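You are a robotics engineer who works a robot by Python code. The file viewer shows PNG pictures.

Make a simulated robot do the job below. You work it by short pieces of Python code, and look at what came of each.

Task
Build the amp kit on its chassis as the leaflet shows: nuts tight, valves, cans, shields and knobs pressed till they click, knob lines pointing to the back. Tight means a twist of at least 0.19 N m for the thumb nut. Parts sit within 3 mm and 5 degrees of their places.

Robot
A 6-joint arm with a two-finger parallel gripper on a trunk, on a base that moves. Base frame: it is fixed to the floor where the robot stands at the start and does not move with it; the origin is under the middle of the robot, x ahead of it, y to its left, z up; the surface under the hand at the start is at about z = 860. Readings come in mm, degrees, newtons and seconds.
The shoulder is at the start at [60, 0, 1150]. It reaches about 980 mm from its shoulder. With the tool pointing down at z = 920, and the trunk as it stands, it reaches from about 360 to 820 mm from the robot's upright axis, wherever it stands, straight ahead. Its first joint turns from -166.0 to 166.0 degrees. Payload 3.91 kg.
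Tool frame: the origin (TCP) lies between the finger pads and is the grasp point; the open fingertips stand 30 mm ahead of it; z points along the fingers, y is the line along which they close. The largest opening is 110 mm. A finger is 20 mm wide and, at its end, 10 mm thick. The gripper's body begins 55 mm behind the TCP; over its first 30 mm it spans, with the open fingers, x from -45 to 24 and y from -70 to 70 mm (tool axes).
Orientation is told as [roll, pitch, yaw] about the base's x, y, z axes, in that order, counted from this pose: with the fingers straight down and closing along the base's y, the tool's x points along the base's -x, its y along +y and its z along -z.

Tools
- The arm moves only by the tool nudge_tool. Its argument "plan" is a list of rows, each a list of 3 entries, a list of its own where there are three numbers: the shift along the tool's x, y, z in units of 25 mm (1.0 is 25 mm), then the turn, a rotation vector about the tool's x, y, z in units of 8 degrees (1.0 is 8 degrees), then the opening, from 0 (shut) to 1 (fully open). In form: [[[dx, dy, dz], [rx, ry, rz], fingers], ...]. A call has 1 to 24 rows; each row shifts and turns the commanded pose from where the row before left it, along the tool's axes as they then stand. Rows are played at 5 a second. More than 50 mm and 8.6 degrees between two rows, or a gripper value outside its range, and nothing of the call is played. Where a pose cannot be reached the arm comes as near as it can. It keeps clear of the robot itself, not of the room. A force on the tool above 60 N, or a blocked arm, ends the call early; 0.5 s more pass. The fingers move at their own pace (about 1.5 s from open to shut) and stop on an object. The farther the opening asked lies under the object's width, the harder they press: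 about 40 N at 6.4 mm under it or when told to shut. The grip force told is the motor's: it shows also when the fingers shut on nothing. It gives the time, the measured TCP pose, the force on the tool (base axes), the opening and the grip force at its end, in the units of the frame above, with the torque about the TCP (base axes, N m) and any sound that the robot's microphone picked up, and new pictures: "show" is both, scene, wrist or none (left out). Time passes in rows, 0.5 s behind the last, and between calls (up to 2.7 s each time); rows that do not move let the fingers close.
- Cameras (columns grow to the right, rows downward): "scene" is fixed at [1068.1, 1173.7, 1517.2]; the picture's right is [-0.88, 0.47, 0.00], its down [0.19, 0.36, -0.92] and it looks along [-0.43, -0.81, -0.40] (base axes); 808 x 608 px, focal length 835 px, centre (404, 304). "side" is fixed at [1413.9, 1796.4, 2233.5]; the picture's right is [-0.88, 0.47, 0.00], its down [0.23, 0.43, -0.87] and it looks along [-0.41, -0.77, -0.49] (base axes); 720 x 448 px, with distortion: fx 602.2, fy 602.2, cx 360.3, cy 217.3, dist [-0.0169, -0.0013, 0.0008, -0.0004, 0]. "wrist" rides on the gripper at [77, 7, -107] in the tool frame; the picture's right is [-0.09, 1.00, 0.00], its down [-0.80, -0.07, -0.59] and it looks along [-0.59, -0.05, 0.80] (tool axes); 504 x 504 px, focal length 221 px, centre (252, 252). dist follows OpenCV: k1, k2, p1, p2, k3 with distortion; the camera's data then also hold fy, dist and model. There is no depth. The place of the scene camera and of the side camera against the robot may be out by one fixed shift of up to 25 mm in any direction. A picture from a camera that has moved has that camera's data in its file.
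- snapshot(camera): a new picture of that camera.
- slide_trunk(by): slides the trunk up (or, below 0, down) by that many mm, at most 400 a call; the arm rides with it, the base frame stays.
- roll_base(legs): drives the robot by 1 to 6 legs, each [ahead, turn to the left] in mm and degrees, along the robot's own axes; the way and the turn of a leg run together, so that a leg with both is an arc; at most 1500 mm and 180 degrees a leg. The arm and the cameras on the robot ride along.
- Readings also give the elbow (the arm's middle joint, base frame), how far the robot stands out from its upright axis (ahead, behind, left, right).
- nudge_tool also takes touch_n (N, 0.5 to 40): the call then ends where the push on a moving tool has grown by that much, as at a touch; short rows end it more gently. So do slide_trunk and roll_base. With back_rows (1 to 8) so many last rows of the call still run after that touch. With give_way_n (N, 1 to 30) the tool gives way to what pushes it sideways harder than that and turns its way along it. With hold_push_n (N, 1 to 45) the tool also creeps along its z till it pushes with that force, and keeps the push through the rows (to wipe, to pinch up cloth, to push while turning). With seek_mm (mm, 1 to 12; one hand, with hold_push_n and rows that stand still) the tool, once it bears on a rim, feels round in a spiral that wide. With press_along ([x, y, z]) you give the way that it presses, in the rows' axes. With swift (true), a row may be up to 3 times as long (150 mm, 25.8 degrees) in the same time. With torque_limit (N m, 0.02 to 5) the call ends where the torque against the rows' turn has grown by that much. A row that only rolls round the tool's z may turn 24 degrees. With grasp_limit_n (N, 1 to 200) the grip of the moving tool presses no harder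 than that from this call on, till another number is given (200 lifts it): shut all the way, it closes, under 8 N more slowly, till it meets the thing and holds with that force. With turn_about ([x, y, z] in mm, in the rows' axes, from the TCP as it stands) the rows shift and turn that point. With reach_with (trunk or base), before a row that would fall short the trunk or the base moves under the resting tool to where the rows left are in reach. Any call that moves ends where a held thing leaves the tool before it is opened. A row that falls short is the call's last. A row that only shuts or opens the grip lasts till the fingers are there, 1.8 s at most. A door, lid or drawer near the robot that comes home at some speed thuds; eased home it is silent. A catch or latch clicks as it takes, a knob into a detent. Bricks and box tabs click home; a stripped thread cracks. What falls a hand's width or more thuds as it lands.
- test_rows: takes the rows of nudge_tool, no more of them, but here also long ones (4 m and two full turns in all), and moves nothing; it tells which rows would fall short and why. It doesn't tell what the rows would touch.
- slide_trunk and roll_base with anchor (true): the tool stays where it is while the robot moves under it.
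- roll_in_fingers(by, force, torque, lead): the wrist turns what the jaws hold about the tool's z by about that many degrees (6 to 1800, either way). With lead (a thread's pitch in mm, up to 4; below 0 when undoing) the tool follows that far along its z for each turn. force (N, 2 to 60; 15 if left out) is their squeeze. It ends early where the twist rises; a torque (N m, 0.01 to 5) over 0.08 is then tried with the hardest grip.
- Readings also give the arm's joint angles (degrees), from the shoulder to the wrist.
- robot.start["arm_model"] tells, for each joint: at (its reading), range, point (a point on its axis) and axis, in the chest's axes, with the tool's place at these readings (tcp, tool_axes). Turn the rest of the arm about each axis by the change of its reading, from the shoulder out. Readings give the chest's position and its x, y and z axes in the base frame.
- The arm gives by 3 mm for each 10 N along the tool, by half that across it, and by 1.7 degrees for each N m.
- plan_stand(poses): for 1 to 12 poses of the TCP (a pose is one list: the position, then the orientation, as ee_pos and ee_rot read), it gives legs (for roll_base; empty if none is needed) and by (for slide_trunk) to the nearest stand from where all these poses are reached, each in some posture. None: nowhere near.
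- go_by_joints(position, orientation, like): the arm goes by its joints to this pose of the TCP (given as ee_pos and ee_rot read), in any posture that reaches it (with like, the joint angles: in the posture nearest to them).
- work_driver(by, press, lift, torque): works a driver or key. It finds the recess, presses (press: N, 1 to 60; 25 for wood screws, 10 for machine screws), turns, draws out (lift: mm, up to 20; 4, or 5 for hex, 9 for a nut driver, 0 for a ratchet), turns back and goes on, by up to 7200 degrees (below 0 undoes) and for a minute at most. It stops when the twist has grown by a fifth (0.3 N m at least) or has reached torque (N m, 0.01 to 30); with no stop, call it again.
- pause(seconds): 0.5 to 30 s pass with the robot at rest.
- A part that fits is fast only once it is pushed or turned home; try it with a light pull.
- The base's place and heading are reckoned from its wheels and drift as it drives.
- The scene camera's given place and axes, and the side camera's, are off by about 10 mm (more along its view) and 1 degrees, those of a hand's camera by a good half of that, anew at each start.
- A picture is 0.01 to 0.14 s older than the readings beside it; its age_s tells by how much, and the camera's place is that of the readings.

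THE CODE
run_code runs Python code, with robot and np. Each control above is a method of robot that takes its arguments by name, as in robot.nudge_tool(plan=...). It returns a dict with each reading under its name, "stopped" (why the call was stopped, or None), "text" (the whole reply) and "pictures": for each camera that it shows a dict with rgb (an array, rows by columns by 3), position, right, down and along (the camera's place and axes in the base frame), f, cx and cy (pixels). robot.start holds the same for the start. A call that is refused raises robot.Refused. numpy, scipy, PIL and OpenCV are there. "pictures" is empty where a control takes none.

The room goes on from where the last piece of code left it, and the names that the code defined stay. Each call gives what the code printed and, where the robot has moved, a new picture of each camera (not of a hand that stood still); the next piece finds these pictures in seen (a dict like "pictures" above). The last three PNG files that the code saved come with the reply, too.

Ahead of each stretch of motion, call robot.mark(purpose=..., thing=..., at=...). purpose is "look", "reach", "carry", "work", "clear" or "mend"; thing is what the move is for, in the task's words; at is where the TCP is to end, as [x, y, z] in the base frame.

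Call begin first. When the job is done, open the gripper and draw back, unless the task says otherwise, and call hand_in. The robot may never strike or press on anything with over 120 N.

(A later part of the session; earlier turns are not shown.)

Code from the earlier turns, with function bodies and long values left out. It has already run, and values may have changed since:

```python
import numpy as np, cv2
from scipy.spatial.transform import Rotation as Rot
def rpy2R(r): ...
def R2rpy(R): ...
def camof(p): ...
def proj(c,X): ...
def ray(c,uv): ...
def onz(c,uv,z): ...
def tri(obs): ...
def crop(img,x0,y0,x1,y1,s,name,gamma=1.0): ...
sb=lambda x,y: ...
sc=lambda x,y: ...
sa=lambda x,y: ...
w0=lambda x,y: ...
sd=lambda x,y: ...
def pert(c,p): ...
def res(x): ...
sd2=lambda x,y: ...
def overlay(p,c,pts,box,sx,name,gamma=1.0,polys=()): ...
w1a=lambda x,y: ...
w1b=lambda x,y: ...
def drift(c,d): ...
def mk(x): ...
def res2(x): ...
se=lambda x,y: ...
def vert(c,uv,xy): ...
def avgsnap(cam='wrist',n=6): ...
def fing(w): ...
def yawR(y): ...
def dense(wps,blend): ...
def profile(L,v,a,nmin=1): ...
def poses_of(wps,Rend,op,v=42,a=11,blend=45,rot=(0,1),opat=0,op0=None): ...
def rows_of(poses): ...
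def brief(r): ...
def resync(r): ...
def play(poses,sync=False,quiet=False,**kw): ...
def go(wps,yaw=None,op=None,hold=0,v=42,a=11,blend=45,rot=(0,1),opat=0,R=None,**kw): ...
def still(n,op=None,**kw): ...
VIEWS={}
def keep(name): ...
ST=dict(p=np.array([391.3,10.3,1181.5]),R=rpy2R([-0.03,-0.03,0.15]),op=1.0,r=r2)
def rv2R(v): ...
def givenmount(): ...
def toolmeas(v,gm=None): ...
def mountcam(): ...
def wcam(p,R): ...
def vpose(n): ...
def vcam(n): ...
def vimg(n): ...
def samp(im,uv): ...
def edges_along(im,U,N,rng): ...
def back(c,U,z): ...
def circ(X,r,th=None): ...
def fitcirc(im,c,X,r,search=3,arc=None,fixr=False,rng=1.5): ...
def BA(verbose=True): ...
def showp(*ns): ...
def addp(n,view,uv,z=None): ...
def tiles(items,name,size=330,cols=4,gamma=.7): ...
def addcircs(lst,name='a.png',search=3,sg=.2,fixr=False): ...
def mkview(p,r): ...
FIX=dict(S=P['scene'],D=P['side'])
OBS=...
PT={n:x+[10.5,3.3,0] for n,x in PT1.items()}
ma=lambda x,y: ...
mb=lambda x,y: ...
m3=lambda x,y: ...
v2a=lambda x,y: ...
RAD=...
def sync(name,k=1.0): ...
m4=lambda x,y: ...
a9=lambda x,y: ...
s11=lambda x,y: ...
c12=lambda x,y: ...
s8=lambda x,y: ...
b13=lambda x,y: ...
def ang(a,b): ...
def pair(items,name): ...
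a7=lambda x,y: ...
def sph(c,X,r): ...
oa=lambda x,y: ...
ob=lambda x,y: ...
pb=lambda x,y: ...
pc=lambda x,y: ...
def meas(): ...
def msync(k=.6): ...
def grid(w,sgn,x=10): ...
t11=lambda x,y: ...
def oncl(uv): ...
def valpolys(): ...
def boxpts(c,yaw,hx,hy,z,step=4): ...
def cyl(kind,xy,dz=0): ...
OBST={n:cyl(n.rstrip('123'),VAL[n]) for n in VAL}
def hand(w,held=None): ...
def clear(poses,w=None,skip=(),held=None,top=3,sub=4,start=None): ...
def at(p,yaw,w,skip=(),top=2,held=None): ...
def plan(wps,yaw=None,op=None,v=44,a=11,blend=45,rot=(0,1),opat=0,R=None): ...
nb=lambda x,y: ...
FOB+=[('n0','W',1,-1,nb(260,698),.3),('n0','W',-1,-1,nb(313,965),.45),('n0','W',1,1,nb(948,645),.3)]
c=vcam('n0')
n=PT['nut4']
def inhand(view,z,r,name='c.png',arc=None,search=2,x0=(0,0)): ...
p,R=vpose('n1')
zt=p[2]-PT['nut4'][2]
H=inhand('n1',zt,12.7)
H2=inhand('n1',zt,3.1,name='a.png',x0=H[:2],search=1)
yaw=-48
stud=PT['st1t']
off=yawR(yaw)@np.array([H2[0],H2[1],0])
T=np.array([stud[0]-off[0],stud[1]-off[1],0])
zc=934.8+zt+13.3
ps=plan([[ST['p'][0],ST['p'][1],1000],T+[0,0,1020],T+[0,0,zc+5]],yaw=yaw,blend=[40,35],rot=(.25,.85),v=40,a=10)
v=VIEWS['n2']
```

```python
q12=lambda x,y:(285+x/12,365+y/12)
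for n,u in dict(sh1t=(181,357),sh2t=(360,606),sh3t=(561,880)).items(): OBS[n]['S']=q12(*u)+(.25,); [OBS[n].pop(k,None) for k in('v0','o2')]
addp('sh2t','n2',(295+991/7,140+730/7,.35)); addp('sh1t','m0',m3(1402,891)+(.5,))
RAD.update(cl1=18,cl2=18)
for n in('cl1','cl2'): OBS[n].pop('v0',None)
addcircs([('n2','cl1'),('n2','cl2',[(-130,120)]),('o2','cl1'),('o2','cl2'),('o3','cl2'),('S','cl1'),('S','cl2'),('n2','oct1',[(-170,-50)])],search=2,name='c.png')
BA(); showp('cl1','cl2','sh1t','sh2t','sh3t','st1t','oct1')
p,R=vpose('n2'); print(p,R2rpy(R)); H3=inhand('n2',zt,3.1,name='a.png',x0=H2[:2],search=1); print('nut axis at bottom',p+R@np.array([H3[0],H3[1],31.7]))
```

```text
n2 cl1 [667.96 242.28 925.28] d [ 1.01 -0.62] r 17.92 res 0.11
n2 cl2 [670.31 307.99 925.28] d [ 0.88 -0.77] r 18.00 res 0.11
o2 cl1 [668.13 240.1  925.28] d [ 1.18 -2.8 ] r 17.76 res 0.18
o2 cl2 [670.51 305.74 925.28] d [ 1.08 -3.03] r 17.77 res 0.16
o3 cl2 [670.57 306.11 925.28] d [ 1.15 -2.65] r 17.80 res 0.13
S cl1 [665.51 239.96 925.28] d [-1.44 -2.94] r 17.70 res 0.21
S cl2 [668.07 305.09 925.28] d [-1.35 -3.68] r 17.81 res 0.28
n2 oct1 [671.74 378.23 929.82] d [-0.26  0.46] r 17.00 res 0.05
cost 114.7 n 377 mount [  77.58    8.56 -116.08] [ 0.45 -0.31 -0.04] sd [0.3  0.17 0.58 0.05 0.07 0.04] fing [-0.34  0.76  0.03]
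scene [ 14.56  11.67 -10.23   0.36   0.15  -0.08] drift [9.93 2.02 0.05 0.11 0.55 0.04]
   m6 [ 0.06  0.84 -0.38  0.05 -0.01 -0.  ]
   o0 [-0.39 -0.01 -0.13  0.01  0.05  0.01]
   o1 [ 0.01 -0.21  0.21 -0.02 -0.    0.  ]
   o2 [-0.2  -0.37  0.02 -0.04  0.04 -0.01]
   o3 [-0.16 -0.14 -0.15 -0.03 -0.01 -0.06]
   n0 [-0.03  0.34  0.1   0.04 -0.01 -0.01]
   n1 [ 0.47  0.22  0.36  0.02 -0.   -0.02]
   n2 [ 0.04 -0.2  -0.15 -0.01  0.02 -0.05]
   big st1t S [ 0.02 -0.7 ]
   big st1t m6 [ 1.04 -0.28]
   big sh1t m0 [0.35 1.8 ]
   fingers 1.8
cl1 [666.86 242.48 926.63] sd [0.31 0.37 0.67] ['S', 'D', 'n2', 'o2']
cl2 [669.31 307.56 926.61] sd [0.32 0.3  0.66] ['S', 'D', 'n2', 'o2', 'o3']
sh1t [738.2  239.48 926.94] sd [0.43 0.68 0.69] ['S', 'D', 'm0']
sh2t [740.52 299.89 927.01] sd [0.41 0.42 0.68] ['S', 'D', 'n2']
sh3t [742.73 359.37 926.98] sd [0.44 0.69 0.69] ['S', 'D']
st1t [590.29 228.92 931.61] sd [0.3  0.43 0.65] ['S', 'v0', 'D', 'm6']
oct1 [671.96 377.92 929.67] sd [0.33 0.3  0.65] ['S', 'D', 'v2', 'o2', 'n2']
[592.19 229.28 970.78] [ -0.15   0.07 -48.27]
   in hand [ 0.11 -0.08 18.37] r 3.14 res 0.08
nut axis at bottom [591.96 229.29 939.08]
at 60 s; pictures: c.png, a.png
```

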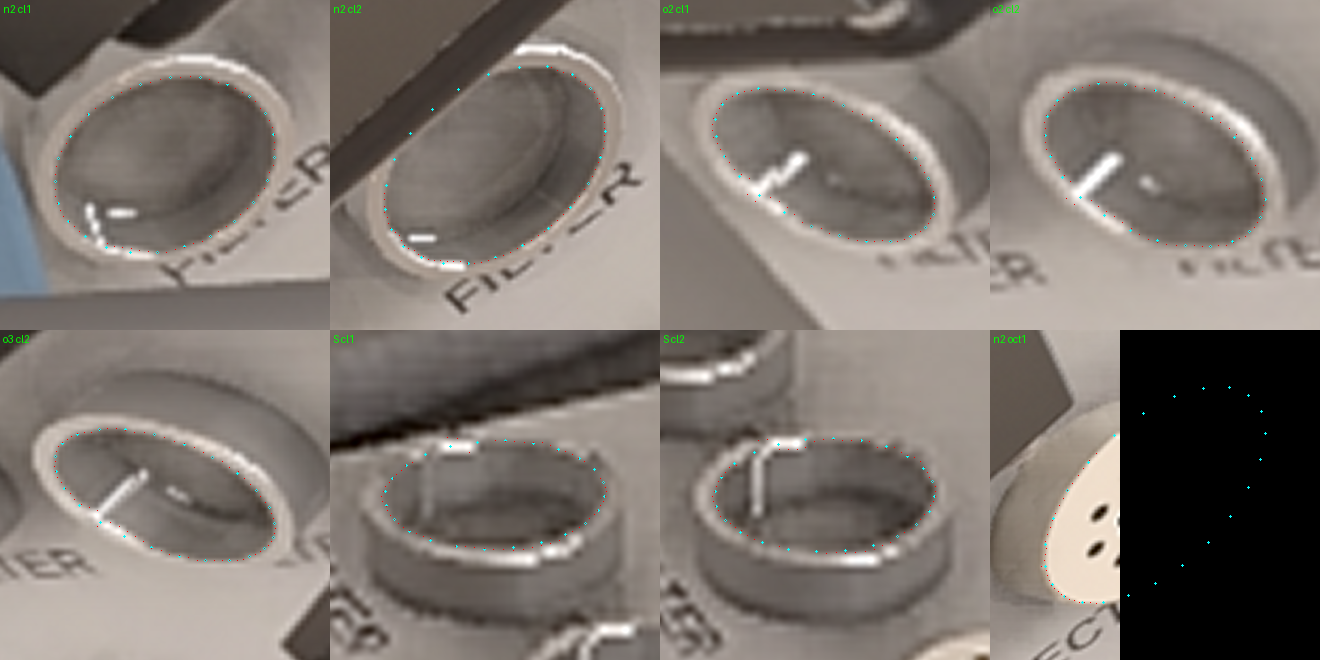

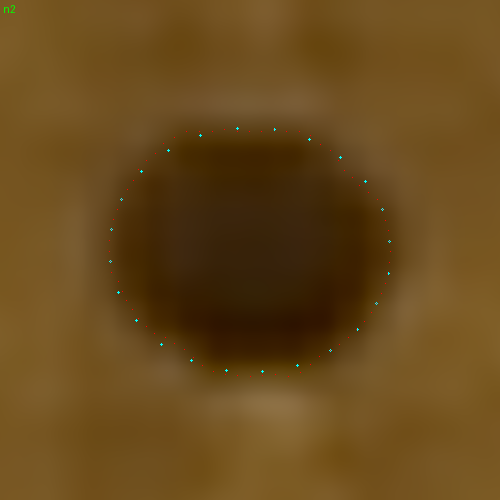

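```python
sync('n2',.85)
T=np.array([590.3,229.0,0])-yawR(-48)@np.array([.15,-.1,0]); T[2]=0
ps=poses_of([T+[0,0,968.5],T+[0,0,949]],yawR(-48),0.0,v=1.6,a=2,blend=.5,rot=(0,.15))
r=play(ps,touch_n=4)
v=keep('n3'); print(toolmeas(v)[0],R2rpy(toolmeas(v)[1]))
H3=inhand('n3',zt,3.1,name='a.png',x0=H2[:2],search=1)
overlay(v['p'],vcam('n3'),{},(200,160,300,270),10,'b.png',.6,[circ(PT['st1b']+[0,0,3],3),circ(PT['st1t'],3)])
```

```text
at [591.95 229.22 970.89] [ -0.13   0.06 -48.23]
t 61.7 pos [590.0, 228.3, 965.4] rot [-0.1, 0.1, -48.1] F [-0.5, -0.3, -0.5] T [0.02, 0.06, 0.03] w 24.6 ff 18.5 stop stopped in row 8: the force on the tool changed by as much as was asked; the commanded pose now lies on the row's line, as far along as the tool got
   > joints allow a turn about the tool's z of: [120.0, -220.0]
   > stopped in row 8: the force on the tool changed by as much as was asked; the commanded pose now lies on the row's line, as far along as the tool got
   cmd [590.47 228.96 949.  ] meas-cmd [-0.47 -0.66 16.4 ] drot [-0.1  0.1 -0.1] J [-1.9, 37.1, 0.0, 106.8, -0.1, 36.3, 50.4] chest z 1149.8
[591.18 228.   965.19] [ -0.12   0.07 -48.13]
   in hand [ 0.1  -0.05 18.37] r 3.08 res 0.10
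at 62 s; pictures: scene, wrist, side, a.png, b.png
```

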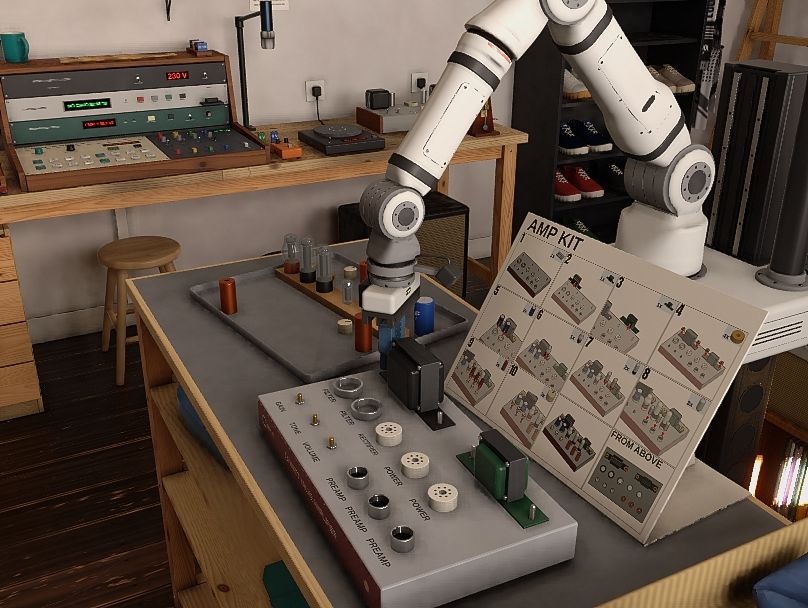

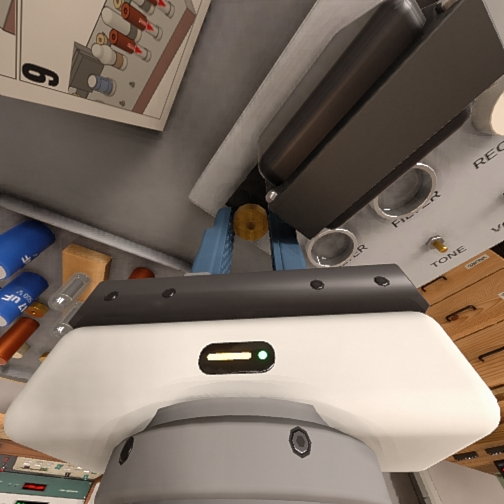

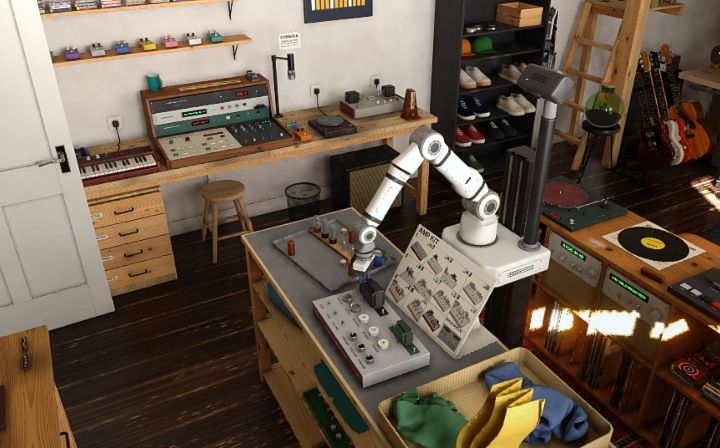

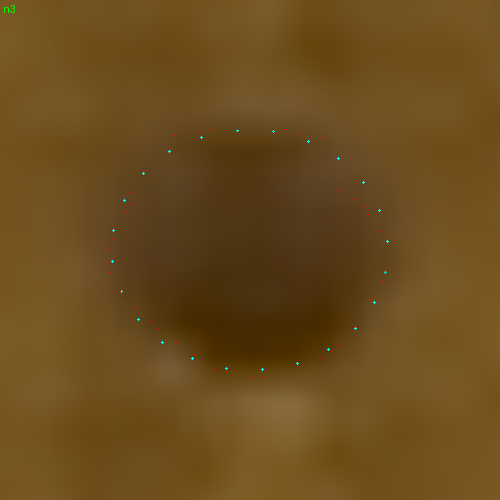

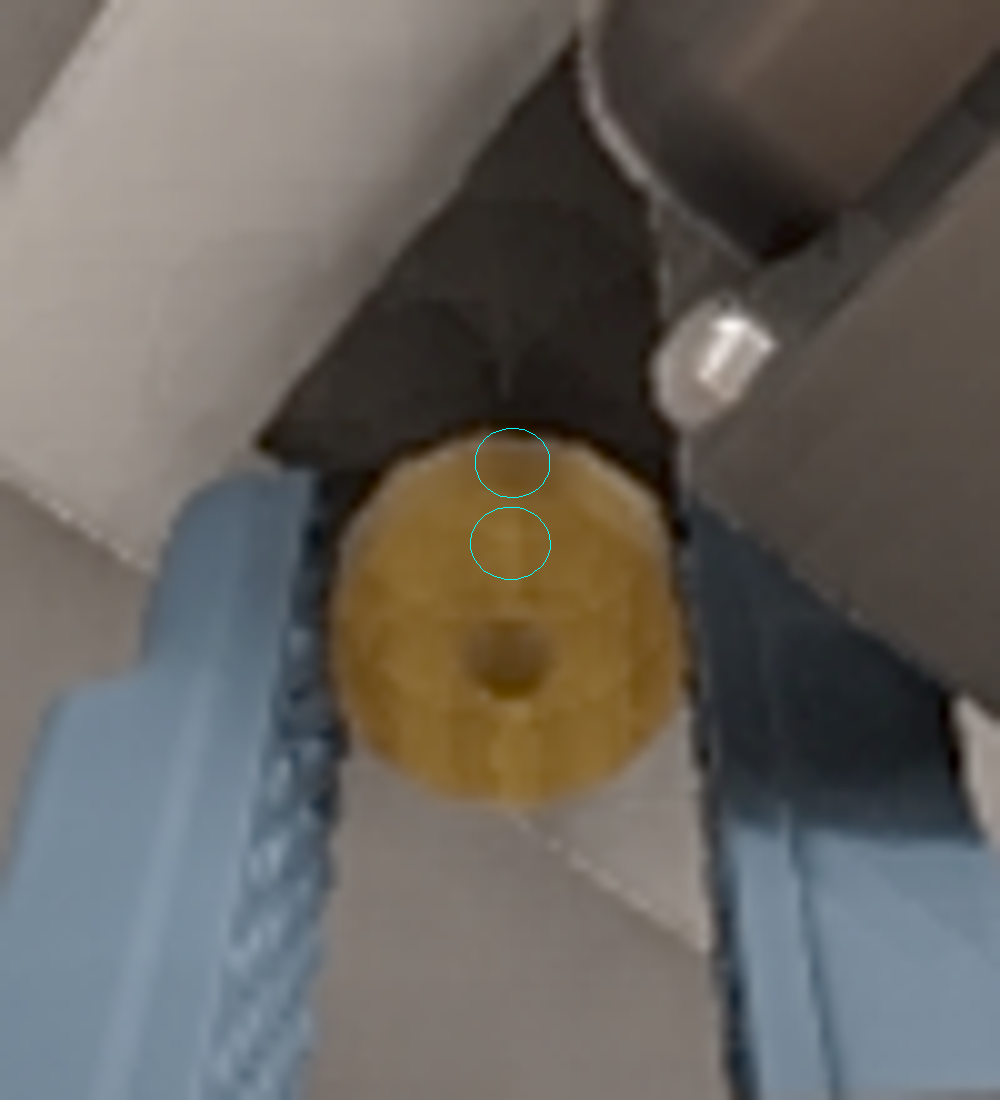

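```python
lib3=open('lib3.py').read()
i0=lib3.index('def givenmount'); i1=lib3.index('def mountcam')
lib3=lib3[:i0]+'''def givenmount():
    vs=[v for n,v in VIEWS.items()]; Rs=[rpy2R(v['rot']) for v in vs]; cs=[camof(v['p']) for v in vs]
    A=np.vstack([np.c_[R,np.eye(3)] for R in Rs]+[np.c_[np.eye(3)*2,np.zeros((3,3))]]); y=np.concatenate([c['C']-v['ee'] for c,v in zip(cs,vs)]+[np.array([77,7,-107.])*2])
    x=np.linalg.lstsq(A,y,rcond=None)[0]
    A0=Rot.from_matrix([c['A']@R for c,R in zip(cs,Rs)]).mean().as_matrix()
    e=[Rot.from_matrix(c['A'].T@A0@R.T).as_rotvec() for c,R in zip(cs,Rs)]
    M=np.vstack([np.c_[R,np.eye(3)] for R in Rs]+[np.c_[np.zeros((3,3)),np.eye(3)*.7]]); u=np.linalg.lstsq(M,np.r_[np.concatenate(e),0,0,0],rcond=None)[0]
    return x[:3],A0@Rot.from_rotvec(-u[:3]).as_matrix(),x[3:],Rot.from_rotvec(u[3:]).as_matrix()
def toolmeas(v,gm=None):
    C,A,b,Rb=gm or givenmount(); c=camof(v['p']); R2=Rb.T@c['A'].T@A; R1=rpy2R(v['rot'])
    R=Rot.from_matrix([R1,R2]).mean().as_matrix()
    return (v['ee']+c['C']-b-R@C)/2,R
'''+lib3[i1:]
open('lib3.py','w').write(lib3); exec(lib3)
gm=givenmount(); print(gm[0],gm[2],np.degrees(Rot.from_matrix(gm[3]).as_rotvec()))
for n,v in VIEWS.items():
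    R=rpy2R(v['rot']); c=camof(v['p']); print(n,v['time'] if 'time' in v else '',c['C']-v['ee']-R@gm[0],np.degrees(Rot.from_matrix(gm[3].T@c['A'].T@gm[1]@R.T).as_rotvec()))
addcircs([('n3','cl1',[(-180,-80),(-20,180)]),('n3','cl2',[(-130,120)])],search=2,name='c.png')
OBS['sh1t'].pop('m0')
BA(); 
for n in('n2','n3'): p,R=vpose(n); print(n,p,R2rpy(R),p+R@np.array([.12,-.08,31.7]))
showp('st1t')
```

```text
[  77.12    7.24 -107.  ] [-0.47 -2.23 -0.66] [-0.01  0.05  0.  ]
v2  [ 0.14 -1.76 -0.45] [ 0.13 -0.02  0.05]
m0  [-0.66 -2.73  0.48] [-0.06 -0.02  0.04]
v0  [-0.46 -2.82  0.19] [-0.13 -0.03 -0.11]
v1  [-1.26 -2.26 -0.35] [0.09 0.03 0.05]
m1  [-1.45 -3.56 -1.78] [0.01 0.1  0.02]
m2  [-0.42 -2.44 -0.17] [-0.03 -0.06 -0.13]
m3  [-0.28 -2.85 -2.23] [-0.07  0.01 -0.01]
m4  [ 0.61 -1.12 -0.88] [ 0.1   0.02 -0.09]
m5  [-0.87 -2.37 -1.35] [ 0.02 -0.06 -0.07]
m6  [-0.79 -2.46 -1.2 ] [ 0.04 -0.01 -0.1 ]
m7  [-0.49 -1.88  0.79] [ 0.04 -0.03 -0.05]
o0  [-0.75 -1.81  0.03] [ 0.    0.05 -0.01]
o1  [-1.86 -1.64 -0.62] [-0.02 -0.04  0.03]
o2  [-0.   -2.64 -0.53] [0.05 0.27 0.02]
o3  [-0.03 -3.56 -0.63] [-0.13  0.08  0.16]
n0  [-0.15 -1.01 -1.55] [-0.09 -0.17  0.15]
n1  [-0.31 -1.46 -0.83] [ 0.13 -0.05  0.15]
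n2  [-0.46 -2.41 -0.42] [-0.04 -0.02 -0.03]
n3  [ 0.55 -1.63 -1.12] [-0.02 -0.02 -0.07]
n3 cl1 [667.43 242.32 926.63] d [ 0.57 -0.16] r 18.00 res 0.12
n3 cl2 [669.79 307.88 926.61] d [0.48 0.32] r 18.00 res 0.11
cost 111.6 n 379 mount [  77.55    8.58 -116.02] [ 0.48 -0.25 -0.05] sd [0.3  0.17 0.58 0.05 0.07 0.04] fing [-0.35  0.75  0.02]
scene [ 13.57  11.58 -10.39   0.36   0.13  -0.05] drift [10.03  1.9   0.05  0.11  0.45  0.05]
   o0 [-0.38  0.01 -0.12  0.01  0.05  0.01]
   o1 [ 0.02 -0.2   0.22 -0.02 -0.    0.  ]
   o2 [-0.22 -0.32  0.01 -0.05  0.04 -0.  ]
   o3 [-0.18 -0.14 -0.15 -0.03 -0.01 -0.05]
   n0 [-0.09  0.33  0.08  0.04  0.   -0.01]
   n1 [ 0.42  0.21  0.33  0.02 -0.   -0.02]
   n2 [ 0.5  -0.54  0.1  -0.02 -0.03 -0.08]
   n3 [-0.14  0.03 -0.26 -0.    0.02  0.  ]
   big st1t S [ 0.  -0.7]
   big st1t m6 [ 1.01 -0.26]
   fingers 1.7
n2 [591.91 229.54 971.04] [ -0.1    0.04 -48.3 ] [591.71 229.56 939.34]
n3 [590.36 228.61 964.92] [ -0.12   0.1  -48.13] [590.13 228.64 933.22]
st1t [590.32 229.02 931.66] sd [0.3  0.42 0.65] ['S', 'v0', 'D', 'm6']
at 62 s; pictures: c.png
```

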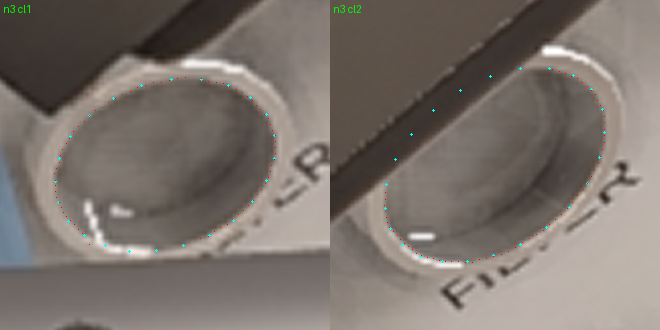

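```python
sync('n3',1.0)
robot.mark(purpose='work',thing='thumb nut',at=[590.3,229,950])
ps=[(ST['p'],ST['R'],0.)]*2+[(ST['p'],ST['R']@rv2R([0,0,a]),0.) for a in np.linspace(0,90,7)[1:]]
r=play(ps,hold_push_n=5,sync=True)
v=keep('n4'); print(toolmeas(v)[0],R2rpy(toolmeas(v)[1]))
H3=inhand('n4',zt,3.1,name='a.png',x0=H2[:2],search=1)
overlay(v['p'],vcam('n4'),{},(200,160,300,270),10,'b.png',.6,[circ(PT['st1b']+[0,0,3],3),circ(PT['st1t'],3)])
```

```text
at [590.36 228.61 964.92] [ -0.12   0.1  -48.13]
t 63.8 pos [590.6, 229.5, 953.4] rot [-0.1, 0.3, -138.1] F [1.0, -1.0, 4.4] T [-0.05, 0.04, 0.0] w 24.6 ff 18.6 stop None
   > joints allow a turn about the tool's z of: [30.0, -310.0]
   cmd [590.36 228.61 964.92] meas-cmd [  0.24   0.89 -11.52] drot [-0.    0.42  0.03] J [-1.8, 38.2, 0.0, 107.1, 0.2, 34.5, 139.8] chest z 1149.9
[590.64 229.5  953.47] [  -0.08    0.32 -138.15]
   in hand [ 0.34  0.02 18.37] r 2.02 res 0.03
at 64 s; pictures: scene, wrist, side, a.png, b.png
```

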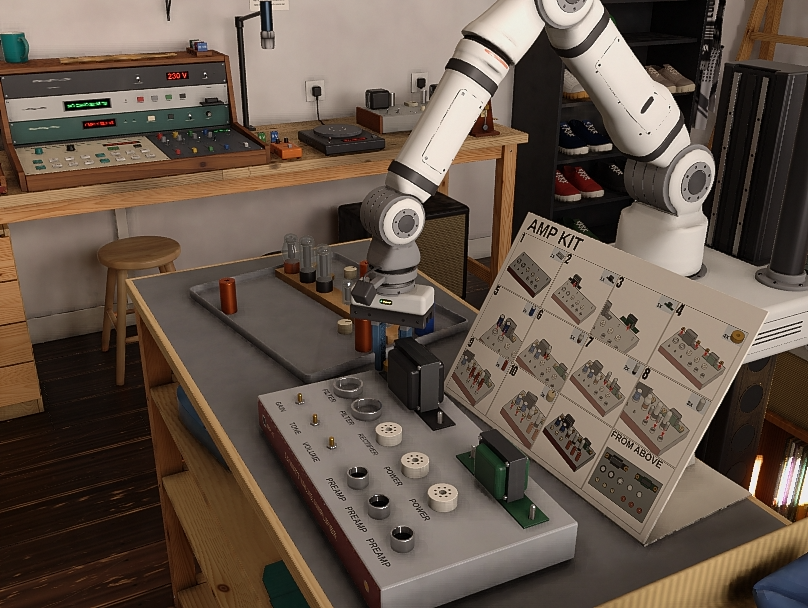

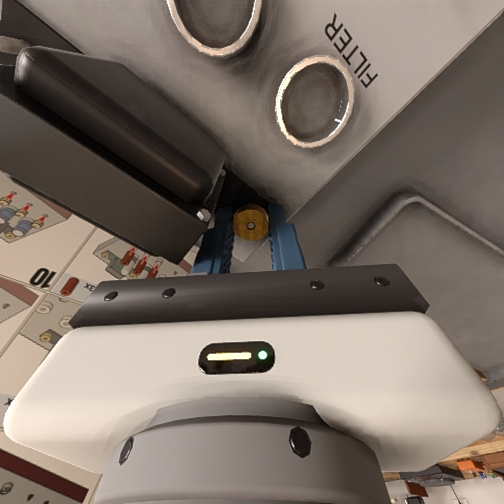

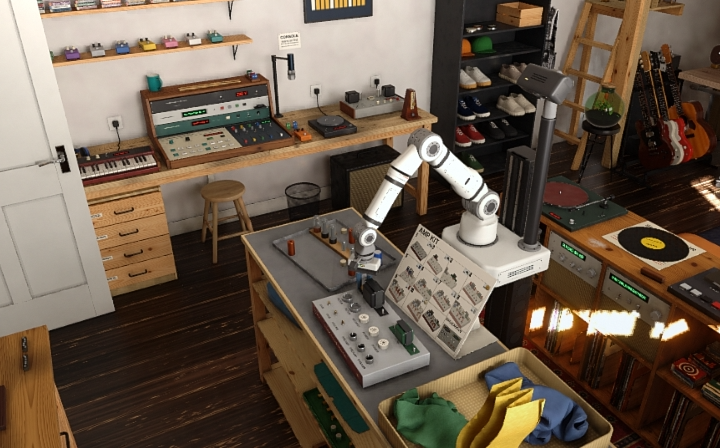

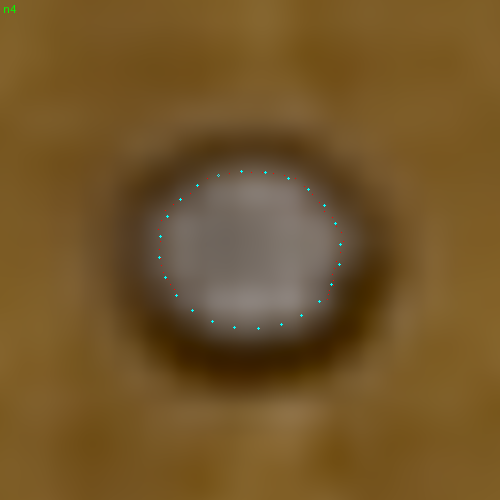

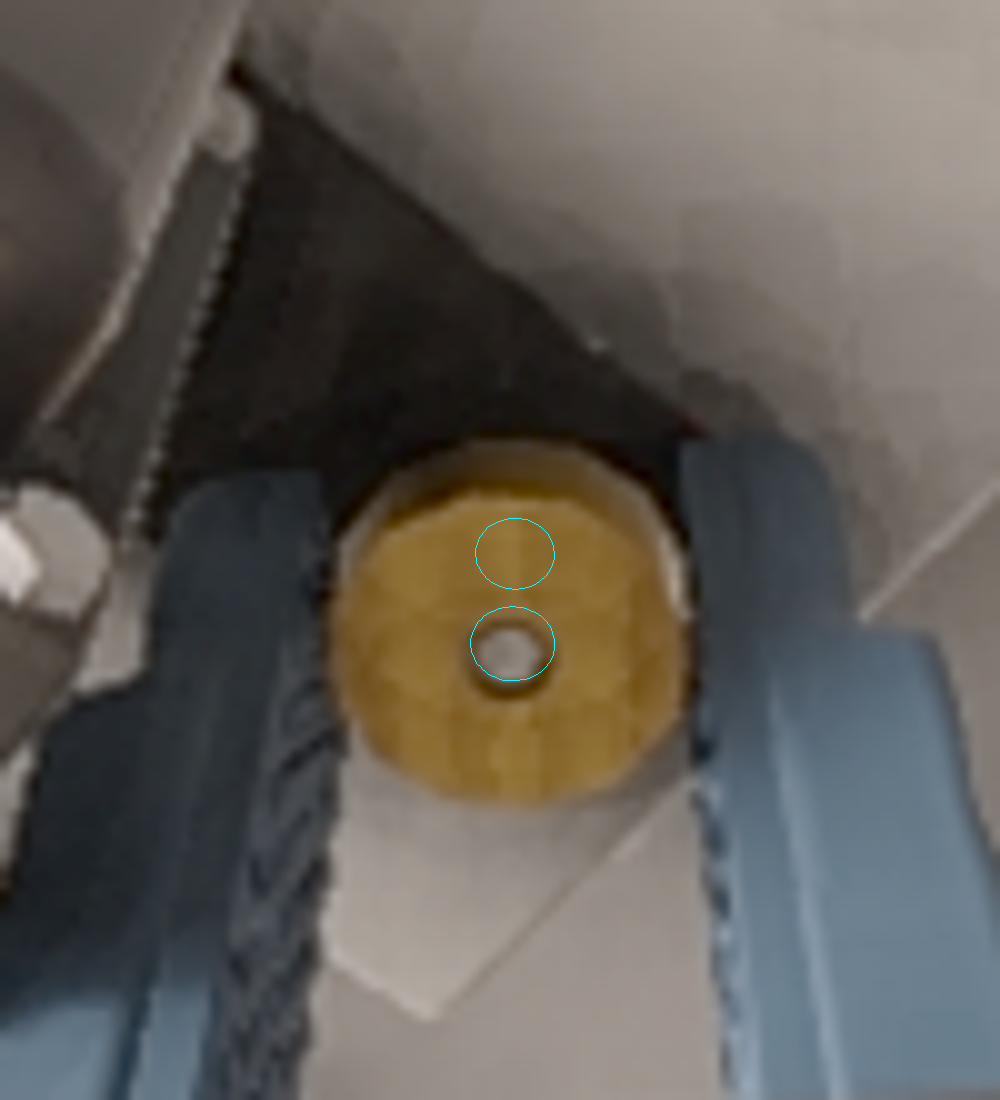

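```python
addcircs([('n4','cl1'),('n4','cl2',[(170,300)])],search=2,name='c.png')
ST['p'],ST['R']=toolmeas(VIEWS['n4']); ST['p']=ST['p']+[0,0,-1.3]
p0=ST['p'].copy(); R0_=ST['R'].copy(); o=33/110; p1=np.array([590.4,229.1,955.0])
ps=[(p0,R0_,o),(p1,yawR(-138.1),o)]+[(p1,yawR(y),o) for y in np.linspace(-138.1,-47,5)[1:]]
r=play(ps); msync(.5)
v=keep('n5')
r=robot.roll_in_fingers(by=180,force=15,torque=0.26,lead=1.0); ST['r']=r; brief(r); print(r['joint angles'])
v=keep('n6')
pair([(VIEWS[k]['rgb'],(215,185,285,255),9,.6) for k in('n5','n6')],'a.png')
```

```text
n4 cl1 [666.98 243.83 926.74] d [0.15 1.23] r 17.82 res 0.13
n4 cl2 [669.83 308.77 926.73] d [0.58 0.95] r 18.00 res 0.05
t 65.7 pos [590.6, 229.5, 953.8] rot [-0.2, -0.1, -46.6] F [-1.2, 0.5, 0.3] T [0.01, 0.02, -0.04] w 32.4 ff 0.0 stop None
   > joints allow a turn about the tool's z of: [120.0, -220.0]
   cmd [590.4 229.1 955. ] meas-cmd [ 0.2  0.4 -1.2] drot [-0.2 -0.1  0.4] J [-1.9, 38.2, 0.0, 107.0, -0.1, 34.9, 48.6] chest z 1149.8
   meas [590.13 229.03 953.7 ] [ -0.13  -0.02 -46.56] err [-0.27 -0.07 -1.3 ]
t 87.0 pos [592.5, 224.7, 952.3] rot [-2.6, 0.7, -175.4] F [-0.5, 23.3, 0.9] T [0.5, -0.01, -0.05] w 28.2 ff 11.9 stop the grip shut on nothing
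   > fingers rolled: 100.0
   > strokes: 2
   > stopped: the grip shut on nothing
[-0.1, 38.3, 0.0, 107.0, 4.9, 34.4, 171.6]
at 87 s; pictures: scene, wrist, side, c.png, a.png
```

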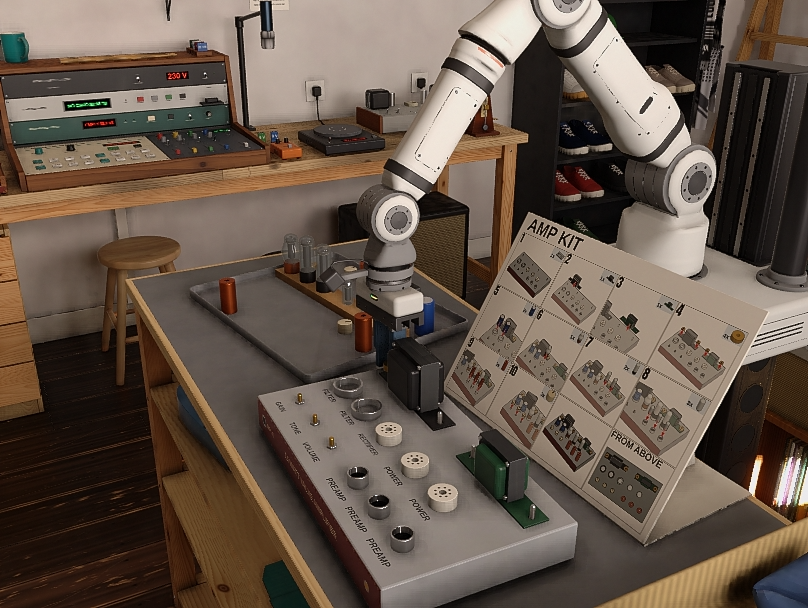

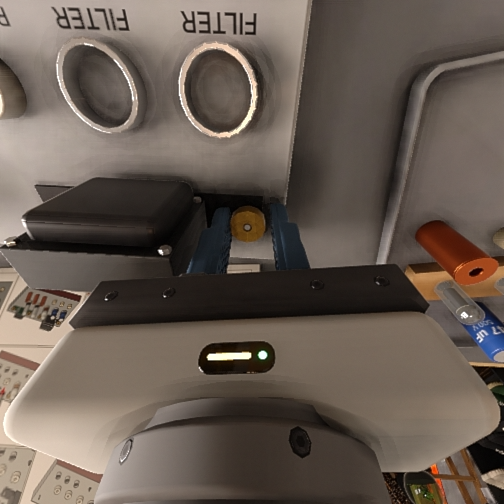

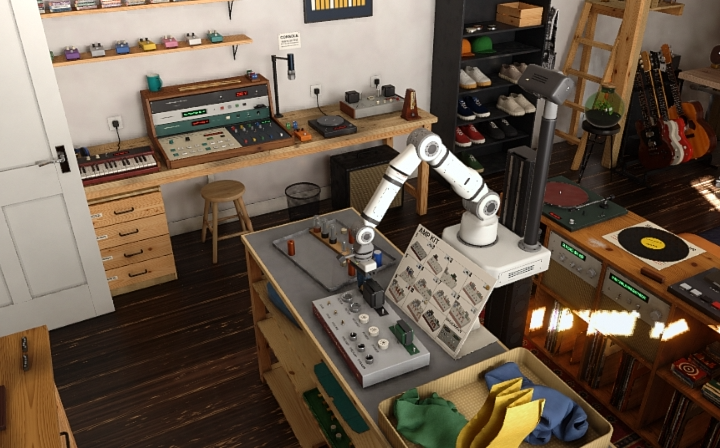

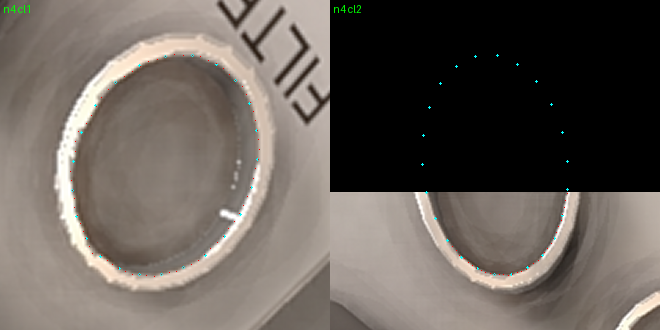

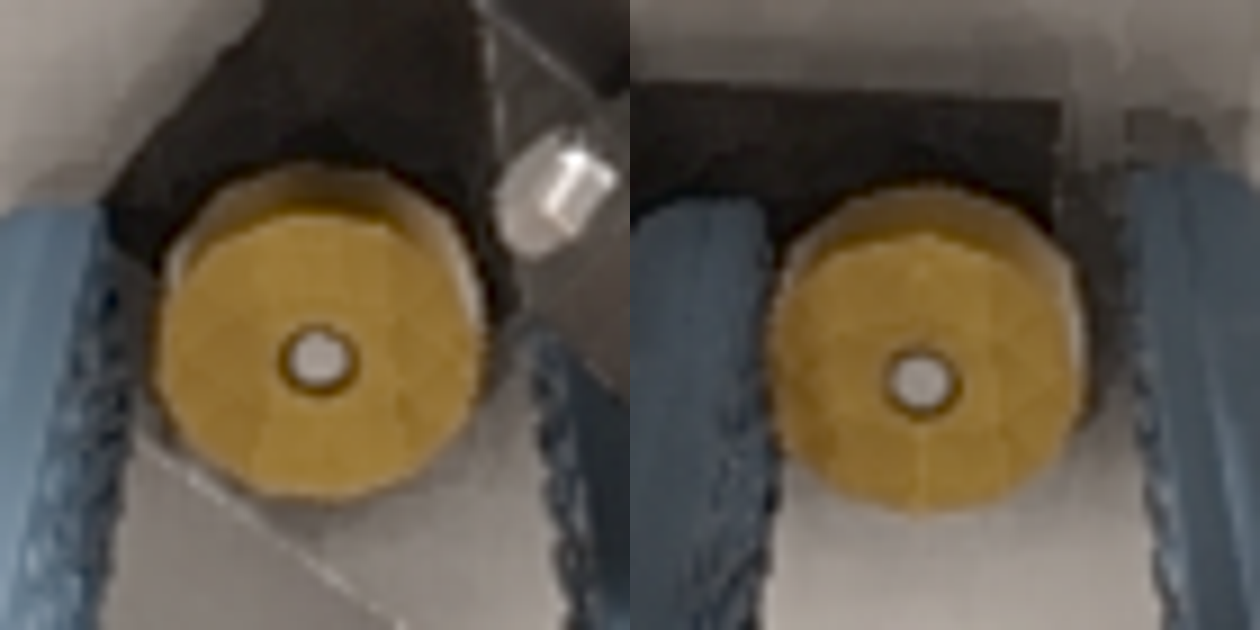

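```python
print(r['text'])
for a in(0,1,3,6,10,-2,-5,-10,-30,-90,-200,-300,-335,-340,-345,-350):
    n=max(1,int(abs(a)//100)+1)
    t=robot.test_rows(plan=[[[0,0,0],[0,0,a/8/n],0.3]]*n); print(a,t['text'].replace('\n',' | ')[:300])
print(toolmeas(VIEWS['n6'])[0],R2rpy(toolmeas(VIEWS['n6'])[1]))
overlay(VIEWS['n6']['p'],vcam('n6'),{k:PT[k] for k in('cl1','cl2','st1t','chBL','shC')},(0,0,504,300),3,'a.png',.6,[circ(PT['cl1'],17.85),circ(PT['cl2'],17.85)])
crop(avgsnap('scene',3)['rgb'],320,240,470,440,7,'b.png',.7)
```

```text
time: 87.0
ee_pos: [592.5, 224.7, 952.3]
ee_rot: [-2.6, 0.7, -175.4]
contact_force: [-0.5, 23.3, 0.9]
ft_torque: [0.5, -0.01, -0.05]
grip_width: 28.2
finger_force: 11.9
joint angles: [-0.1, 38.3, 0.0, 107.0, 4.9, 34.4, 171.6]
elbow: [347.4, 213.7, 1440.4]
trunk travel left (down, up): [-575.0, 35.0]
robot x, y, heading: [16.1, 214.6, 0.1]
stands out: [683.0, 260.0, 263.0, 263.0]
chest position: [10.8, 213.2, 1150.0]
chest axes: [[1.0, 0.0023, -0.0001], [-0.0023, 1.0, -0.0023], [0.0001, 0.0023, 1.0]]
fingers rolled: 100.0
strokes: 2
stopped: the grip shut on nothing
0 every row is in reach
1 every row is in reach
3 would fall short: row 1 (row 1: joint 6 at its end (1 is at the shoulder); short by 0.0 mm and 4.0 degrees; no clear posture reaches the last pose from here; it does with the tool turned by [15.0, 0.0, 0.0] degrees about the base axes; with reach_with the robot looks for a place from which the rows 
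6 would fall short: row 1 (row 1: joint 6 at its end (1 is at the shoulder); short by 0.0 mm and 7.0 degrees; no clear posture reaches the last pose from here; it does with the tool turned by [15.0, 0.0, 0.0] degrees about the base axes; with reach_with the robot looks for a place from which the rows 
10 would fall short: row 1 (row 1: joint 6 at its end (1 is at the shoulder); short by 0.0 mm and 11.0 degrees; no clear posture reaches the last pose from here; it does with the base 100.0 mm ahead and 0.0 to the left; it does with the tool turned by [15.0, -2.0, 0.0] degrees about the base axes; with
-2 every row is in reach
-5 every row is in reach
-10 every row is in reach
-30 every row is in reach
-90 every row is in reach
-200 every row is in reach
-300 every row is in reach
-335 every row is in reach
-340 every row is in reach
-345 every row is in reach
-350 every row is in reach
[592.68 225.25 953.  ] [  -2.64    0.7  -175.38]
at 88 s; pictures: scene, wrist, side, a.png, b.png
```

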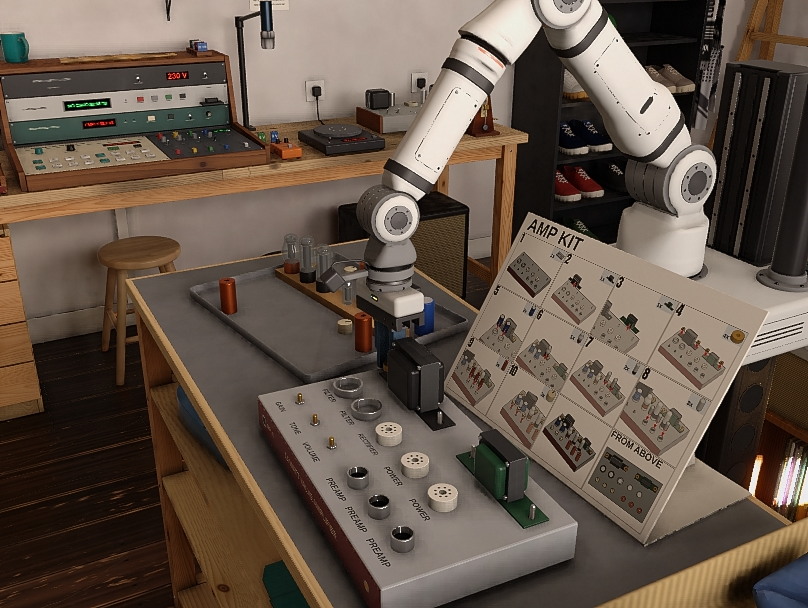

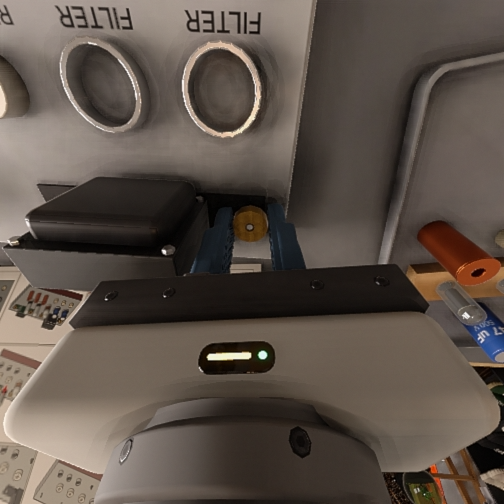

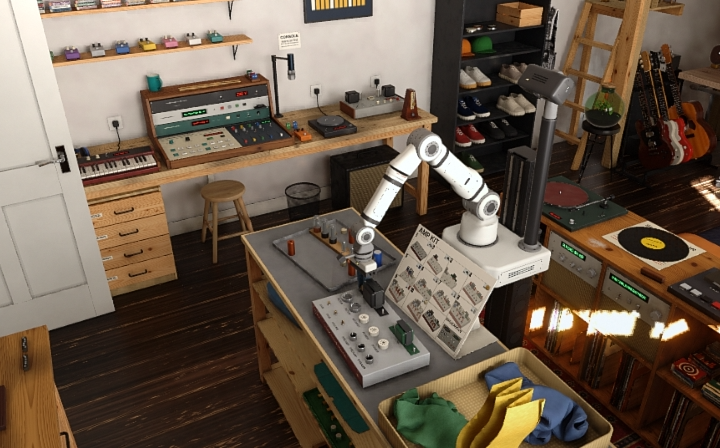

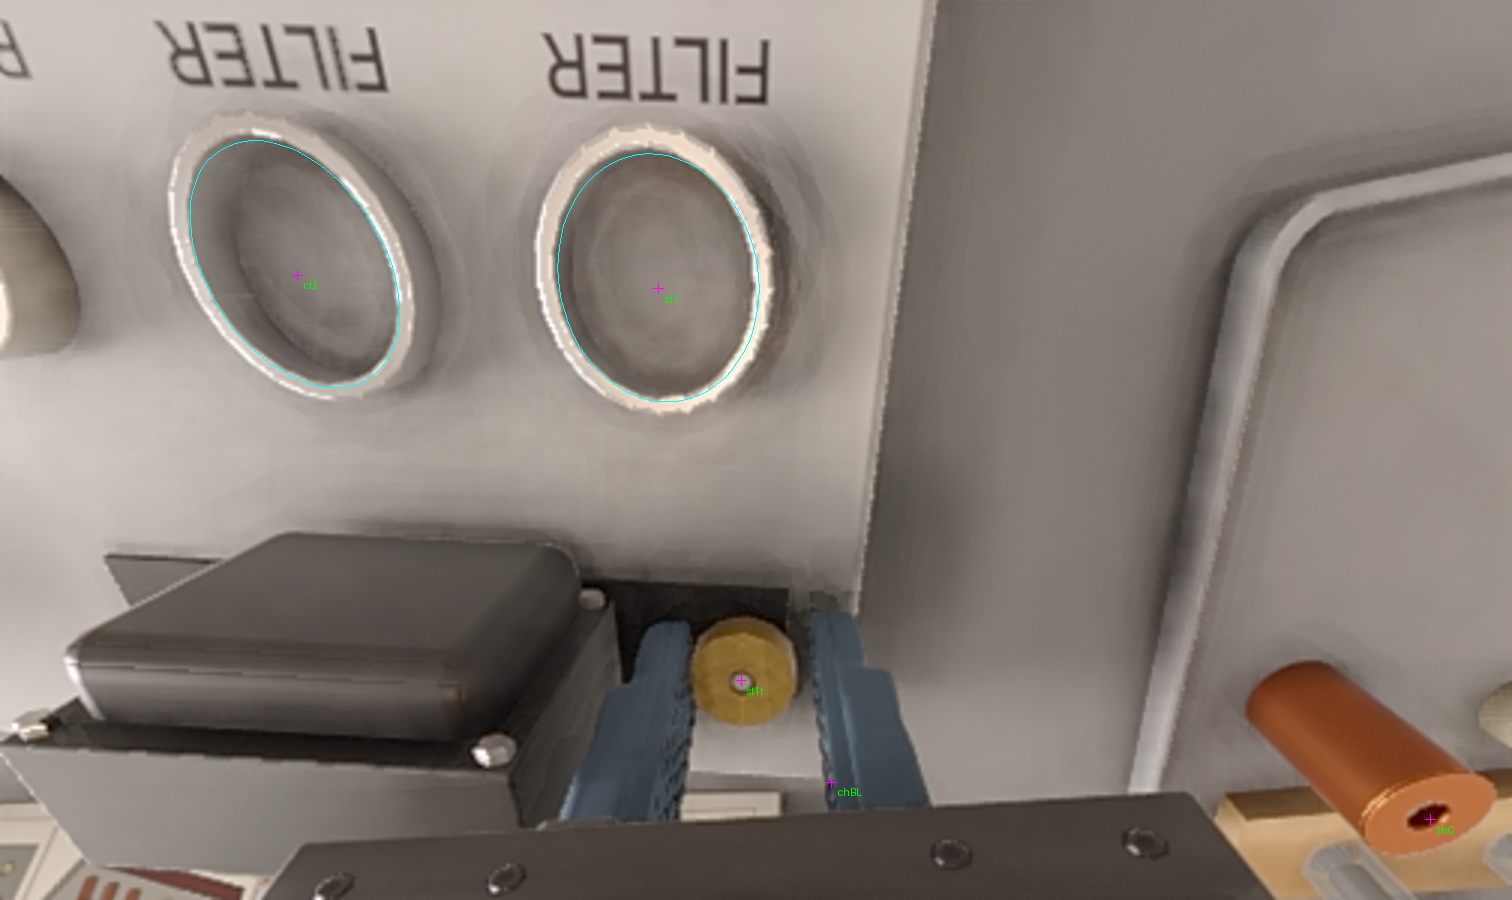

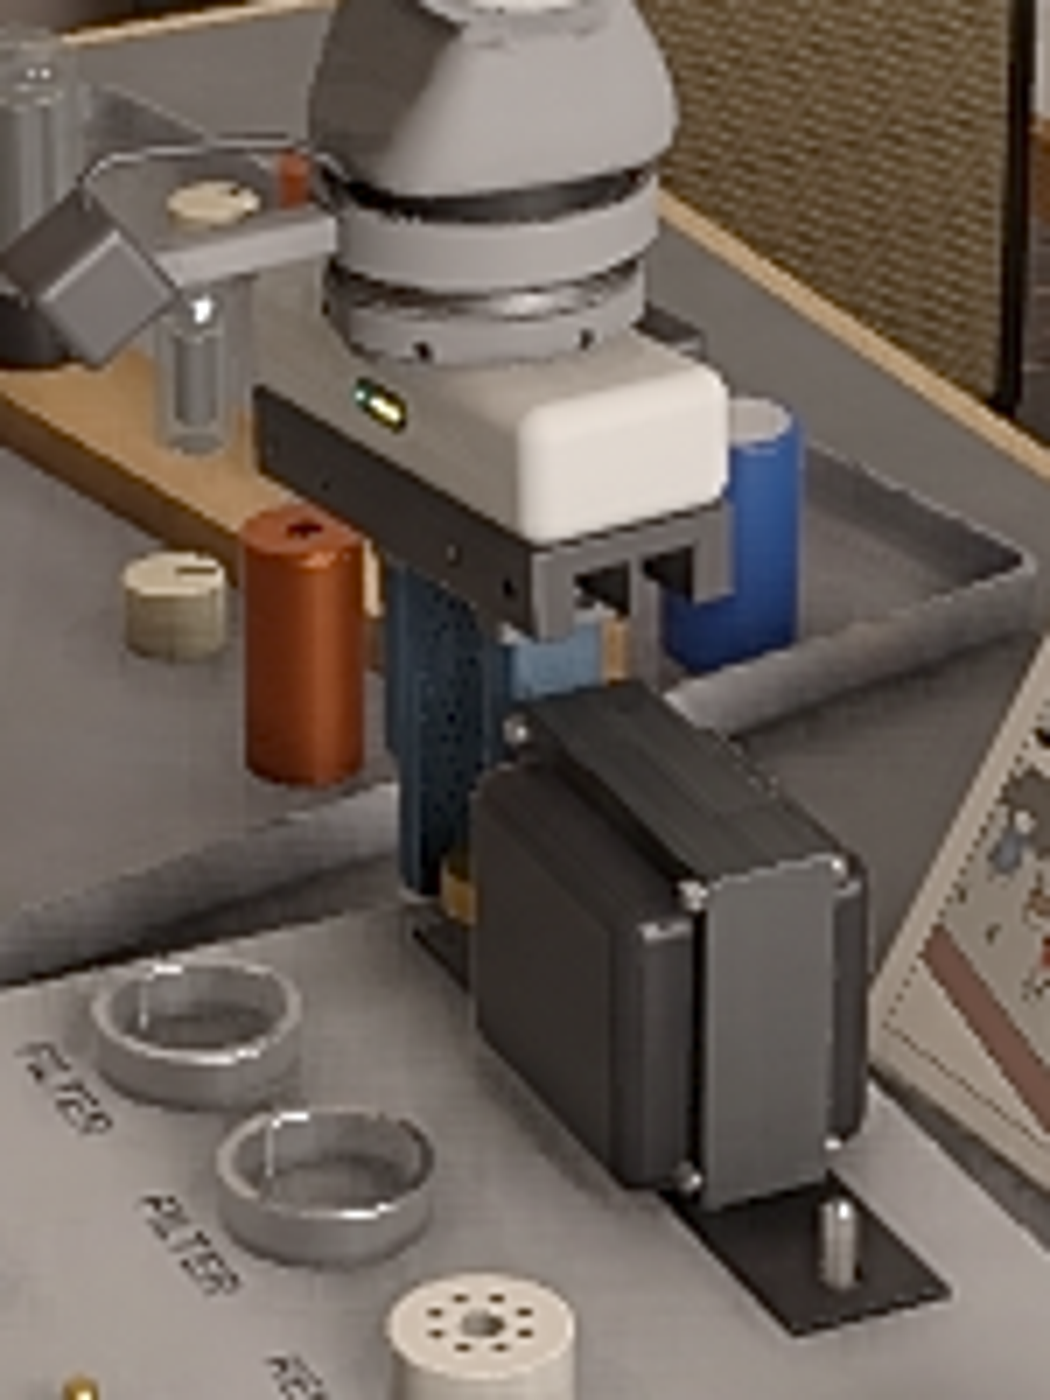

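```python
robot.mark(purpose='mend',thing='thumb nut',at=[590.4,229.2,955])
r=robot.pause(seconds=0.5); ST['r']=r; brief(r); print(r['joint angles'])
v=keep('n7'); print(toolmeas(v)[0],R2rpy(toolmeas(v)[1]))
addcircs([('n7','cl1'),('n7','cl2'),('n7','shC'),('n6','cl1'),('n6','cl2'),('n6','shC')],search=2,name='c.png')
pair([(VIEWS[k]['rgb'],(215,185,285,255),9,.6) for k in('n5','n7')],'a.png')
```

```text
t 88.2 pos [591.0, 226.4, 952.6] rot [-2.6, 0.5, -175.4] F [0.1, 30.5, 0.3] T [0.62, -0.04, -0.03] w 23.4 ff 19.8 stop None
   > mean force: [-1.19, 29.21, 1.27]
[-0.4, 38.3, 0.0, 106.9, 4.7, 34.6, 172.0]
[591.65 227.12 953.29] [  -2.56    0.5  -175.37]
n7 cl1 [666.58 242.97 926.74] d [-0.25  0.37] r 17.80 res 0.09
n7 cl2 [669.07 307.73 926.73] d [-0.18 -0.09] r 17.82 res 0.07
n7 shC [549.33  44.94 925.99] d [0.58 1.05] r 14.29 res 0.14
n6 cl1 [667.31 243.14 926.74] d [0.47 0.54] r 17.77 res 0.07
n6 cl2 [669.8  307.81 926.73] d [ 0.55 -0.01] r 17.79 res 0.07
n6 shC [550.07  45.37 925.99] d [1.32 1.48] r 14.42 res 0.17
at 88 s; pictures: scene, wrist, side, c.png, a.png
```

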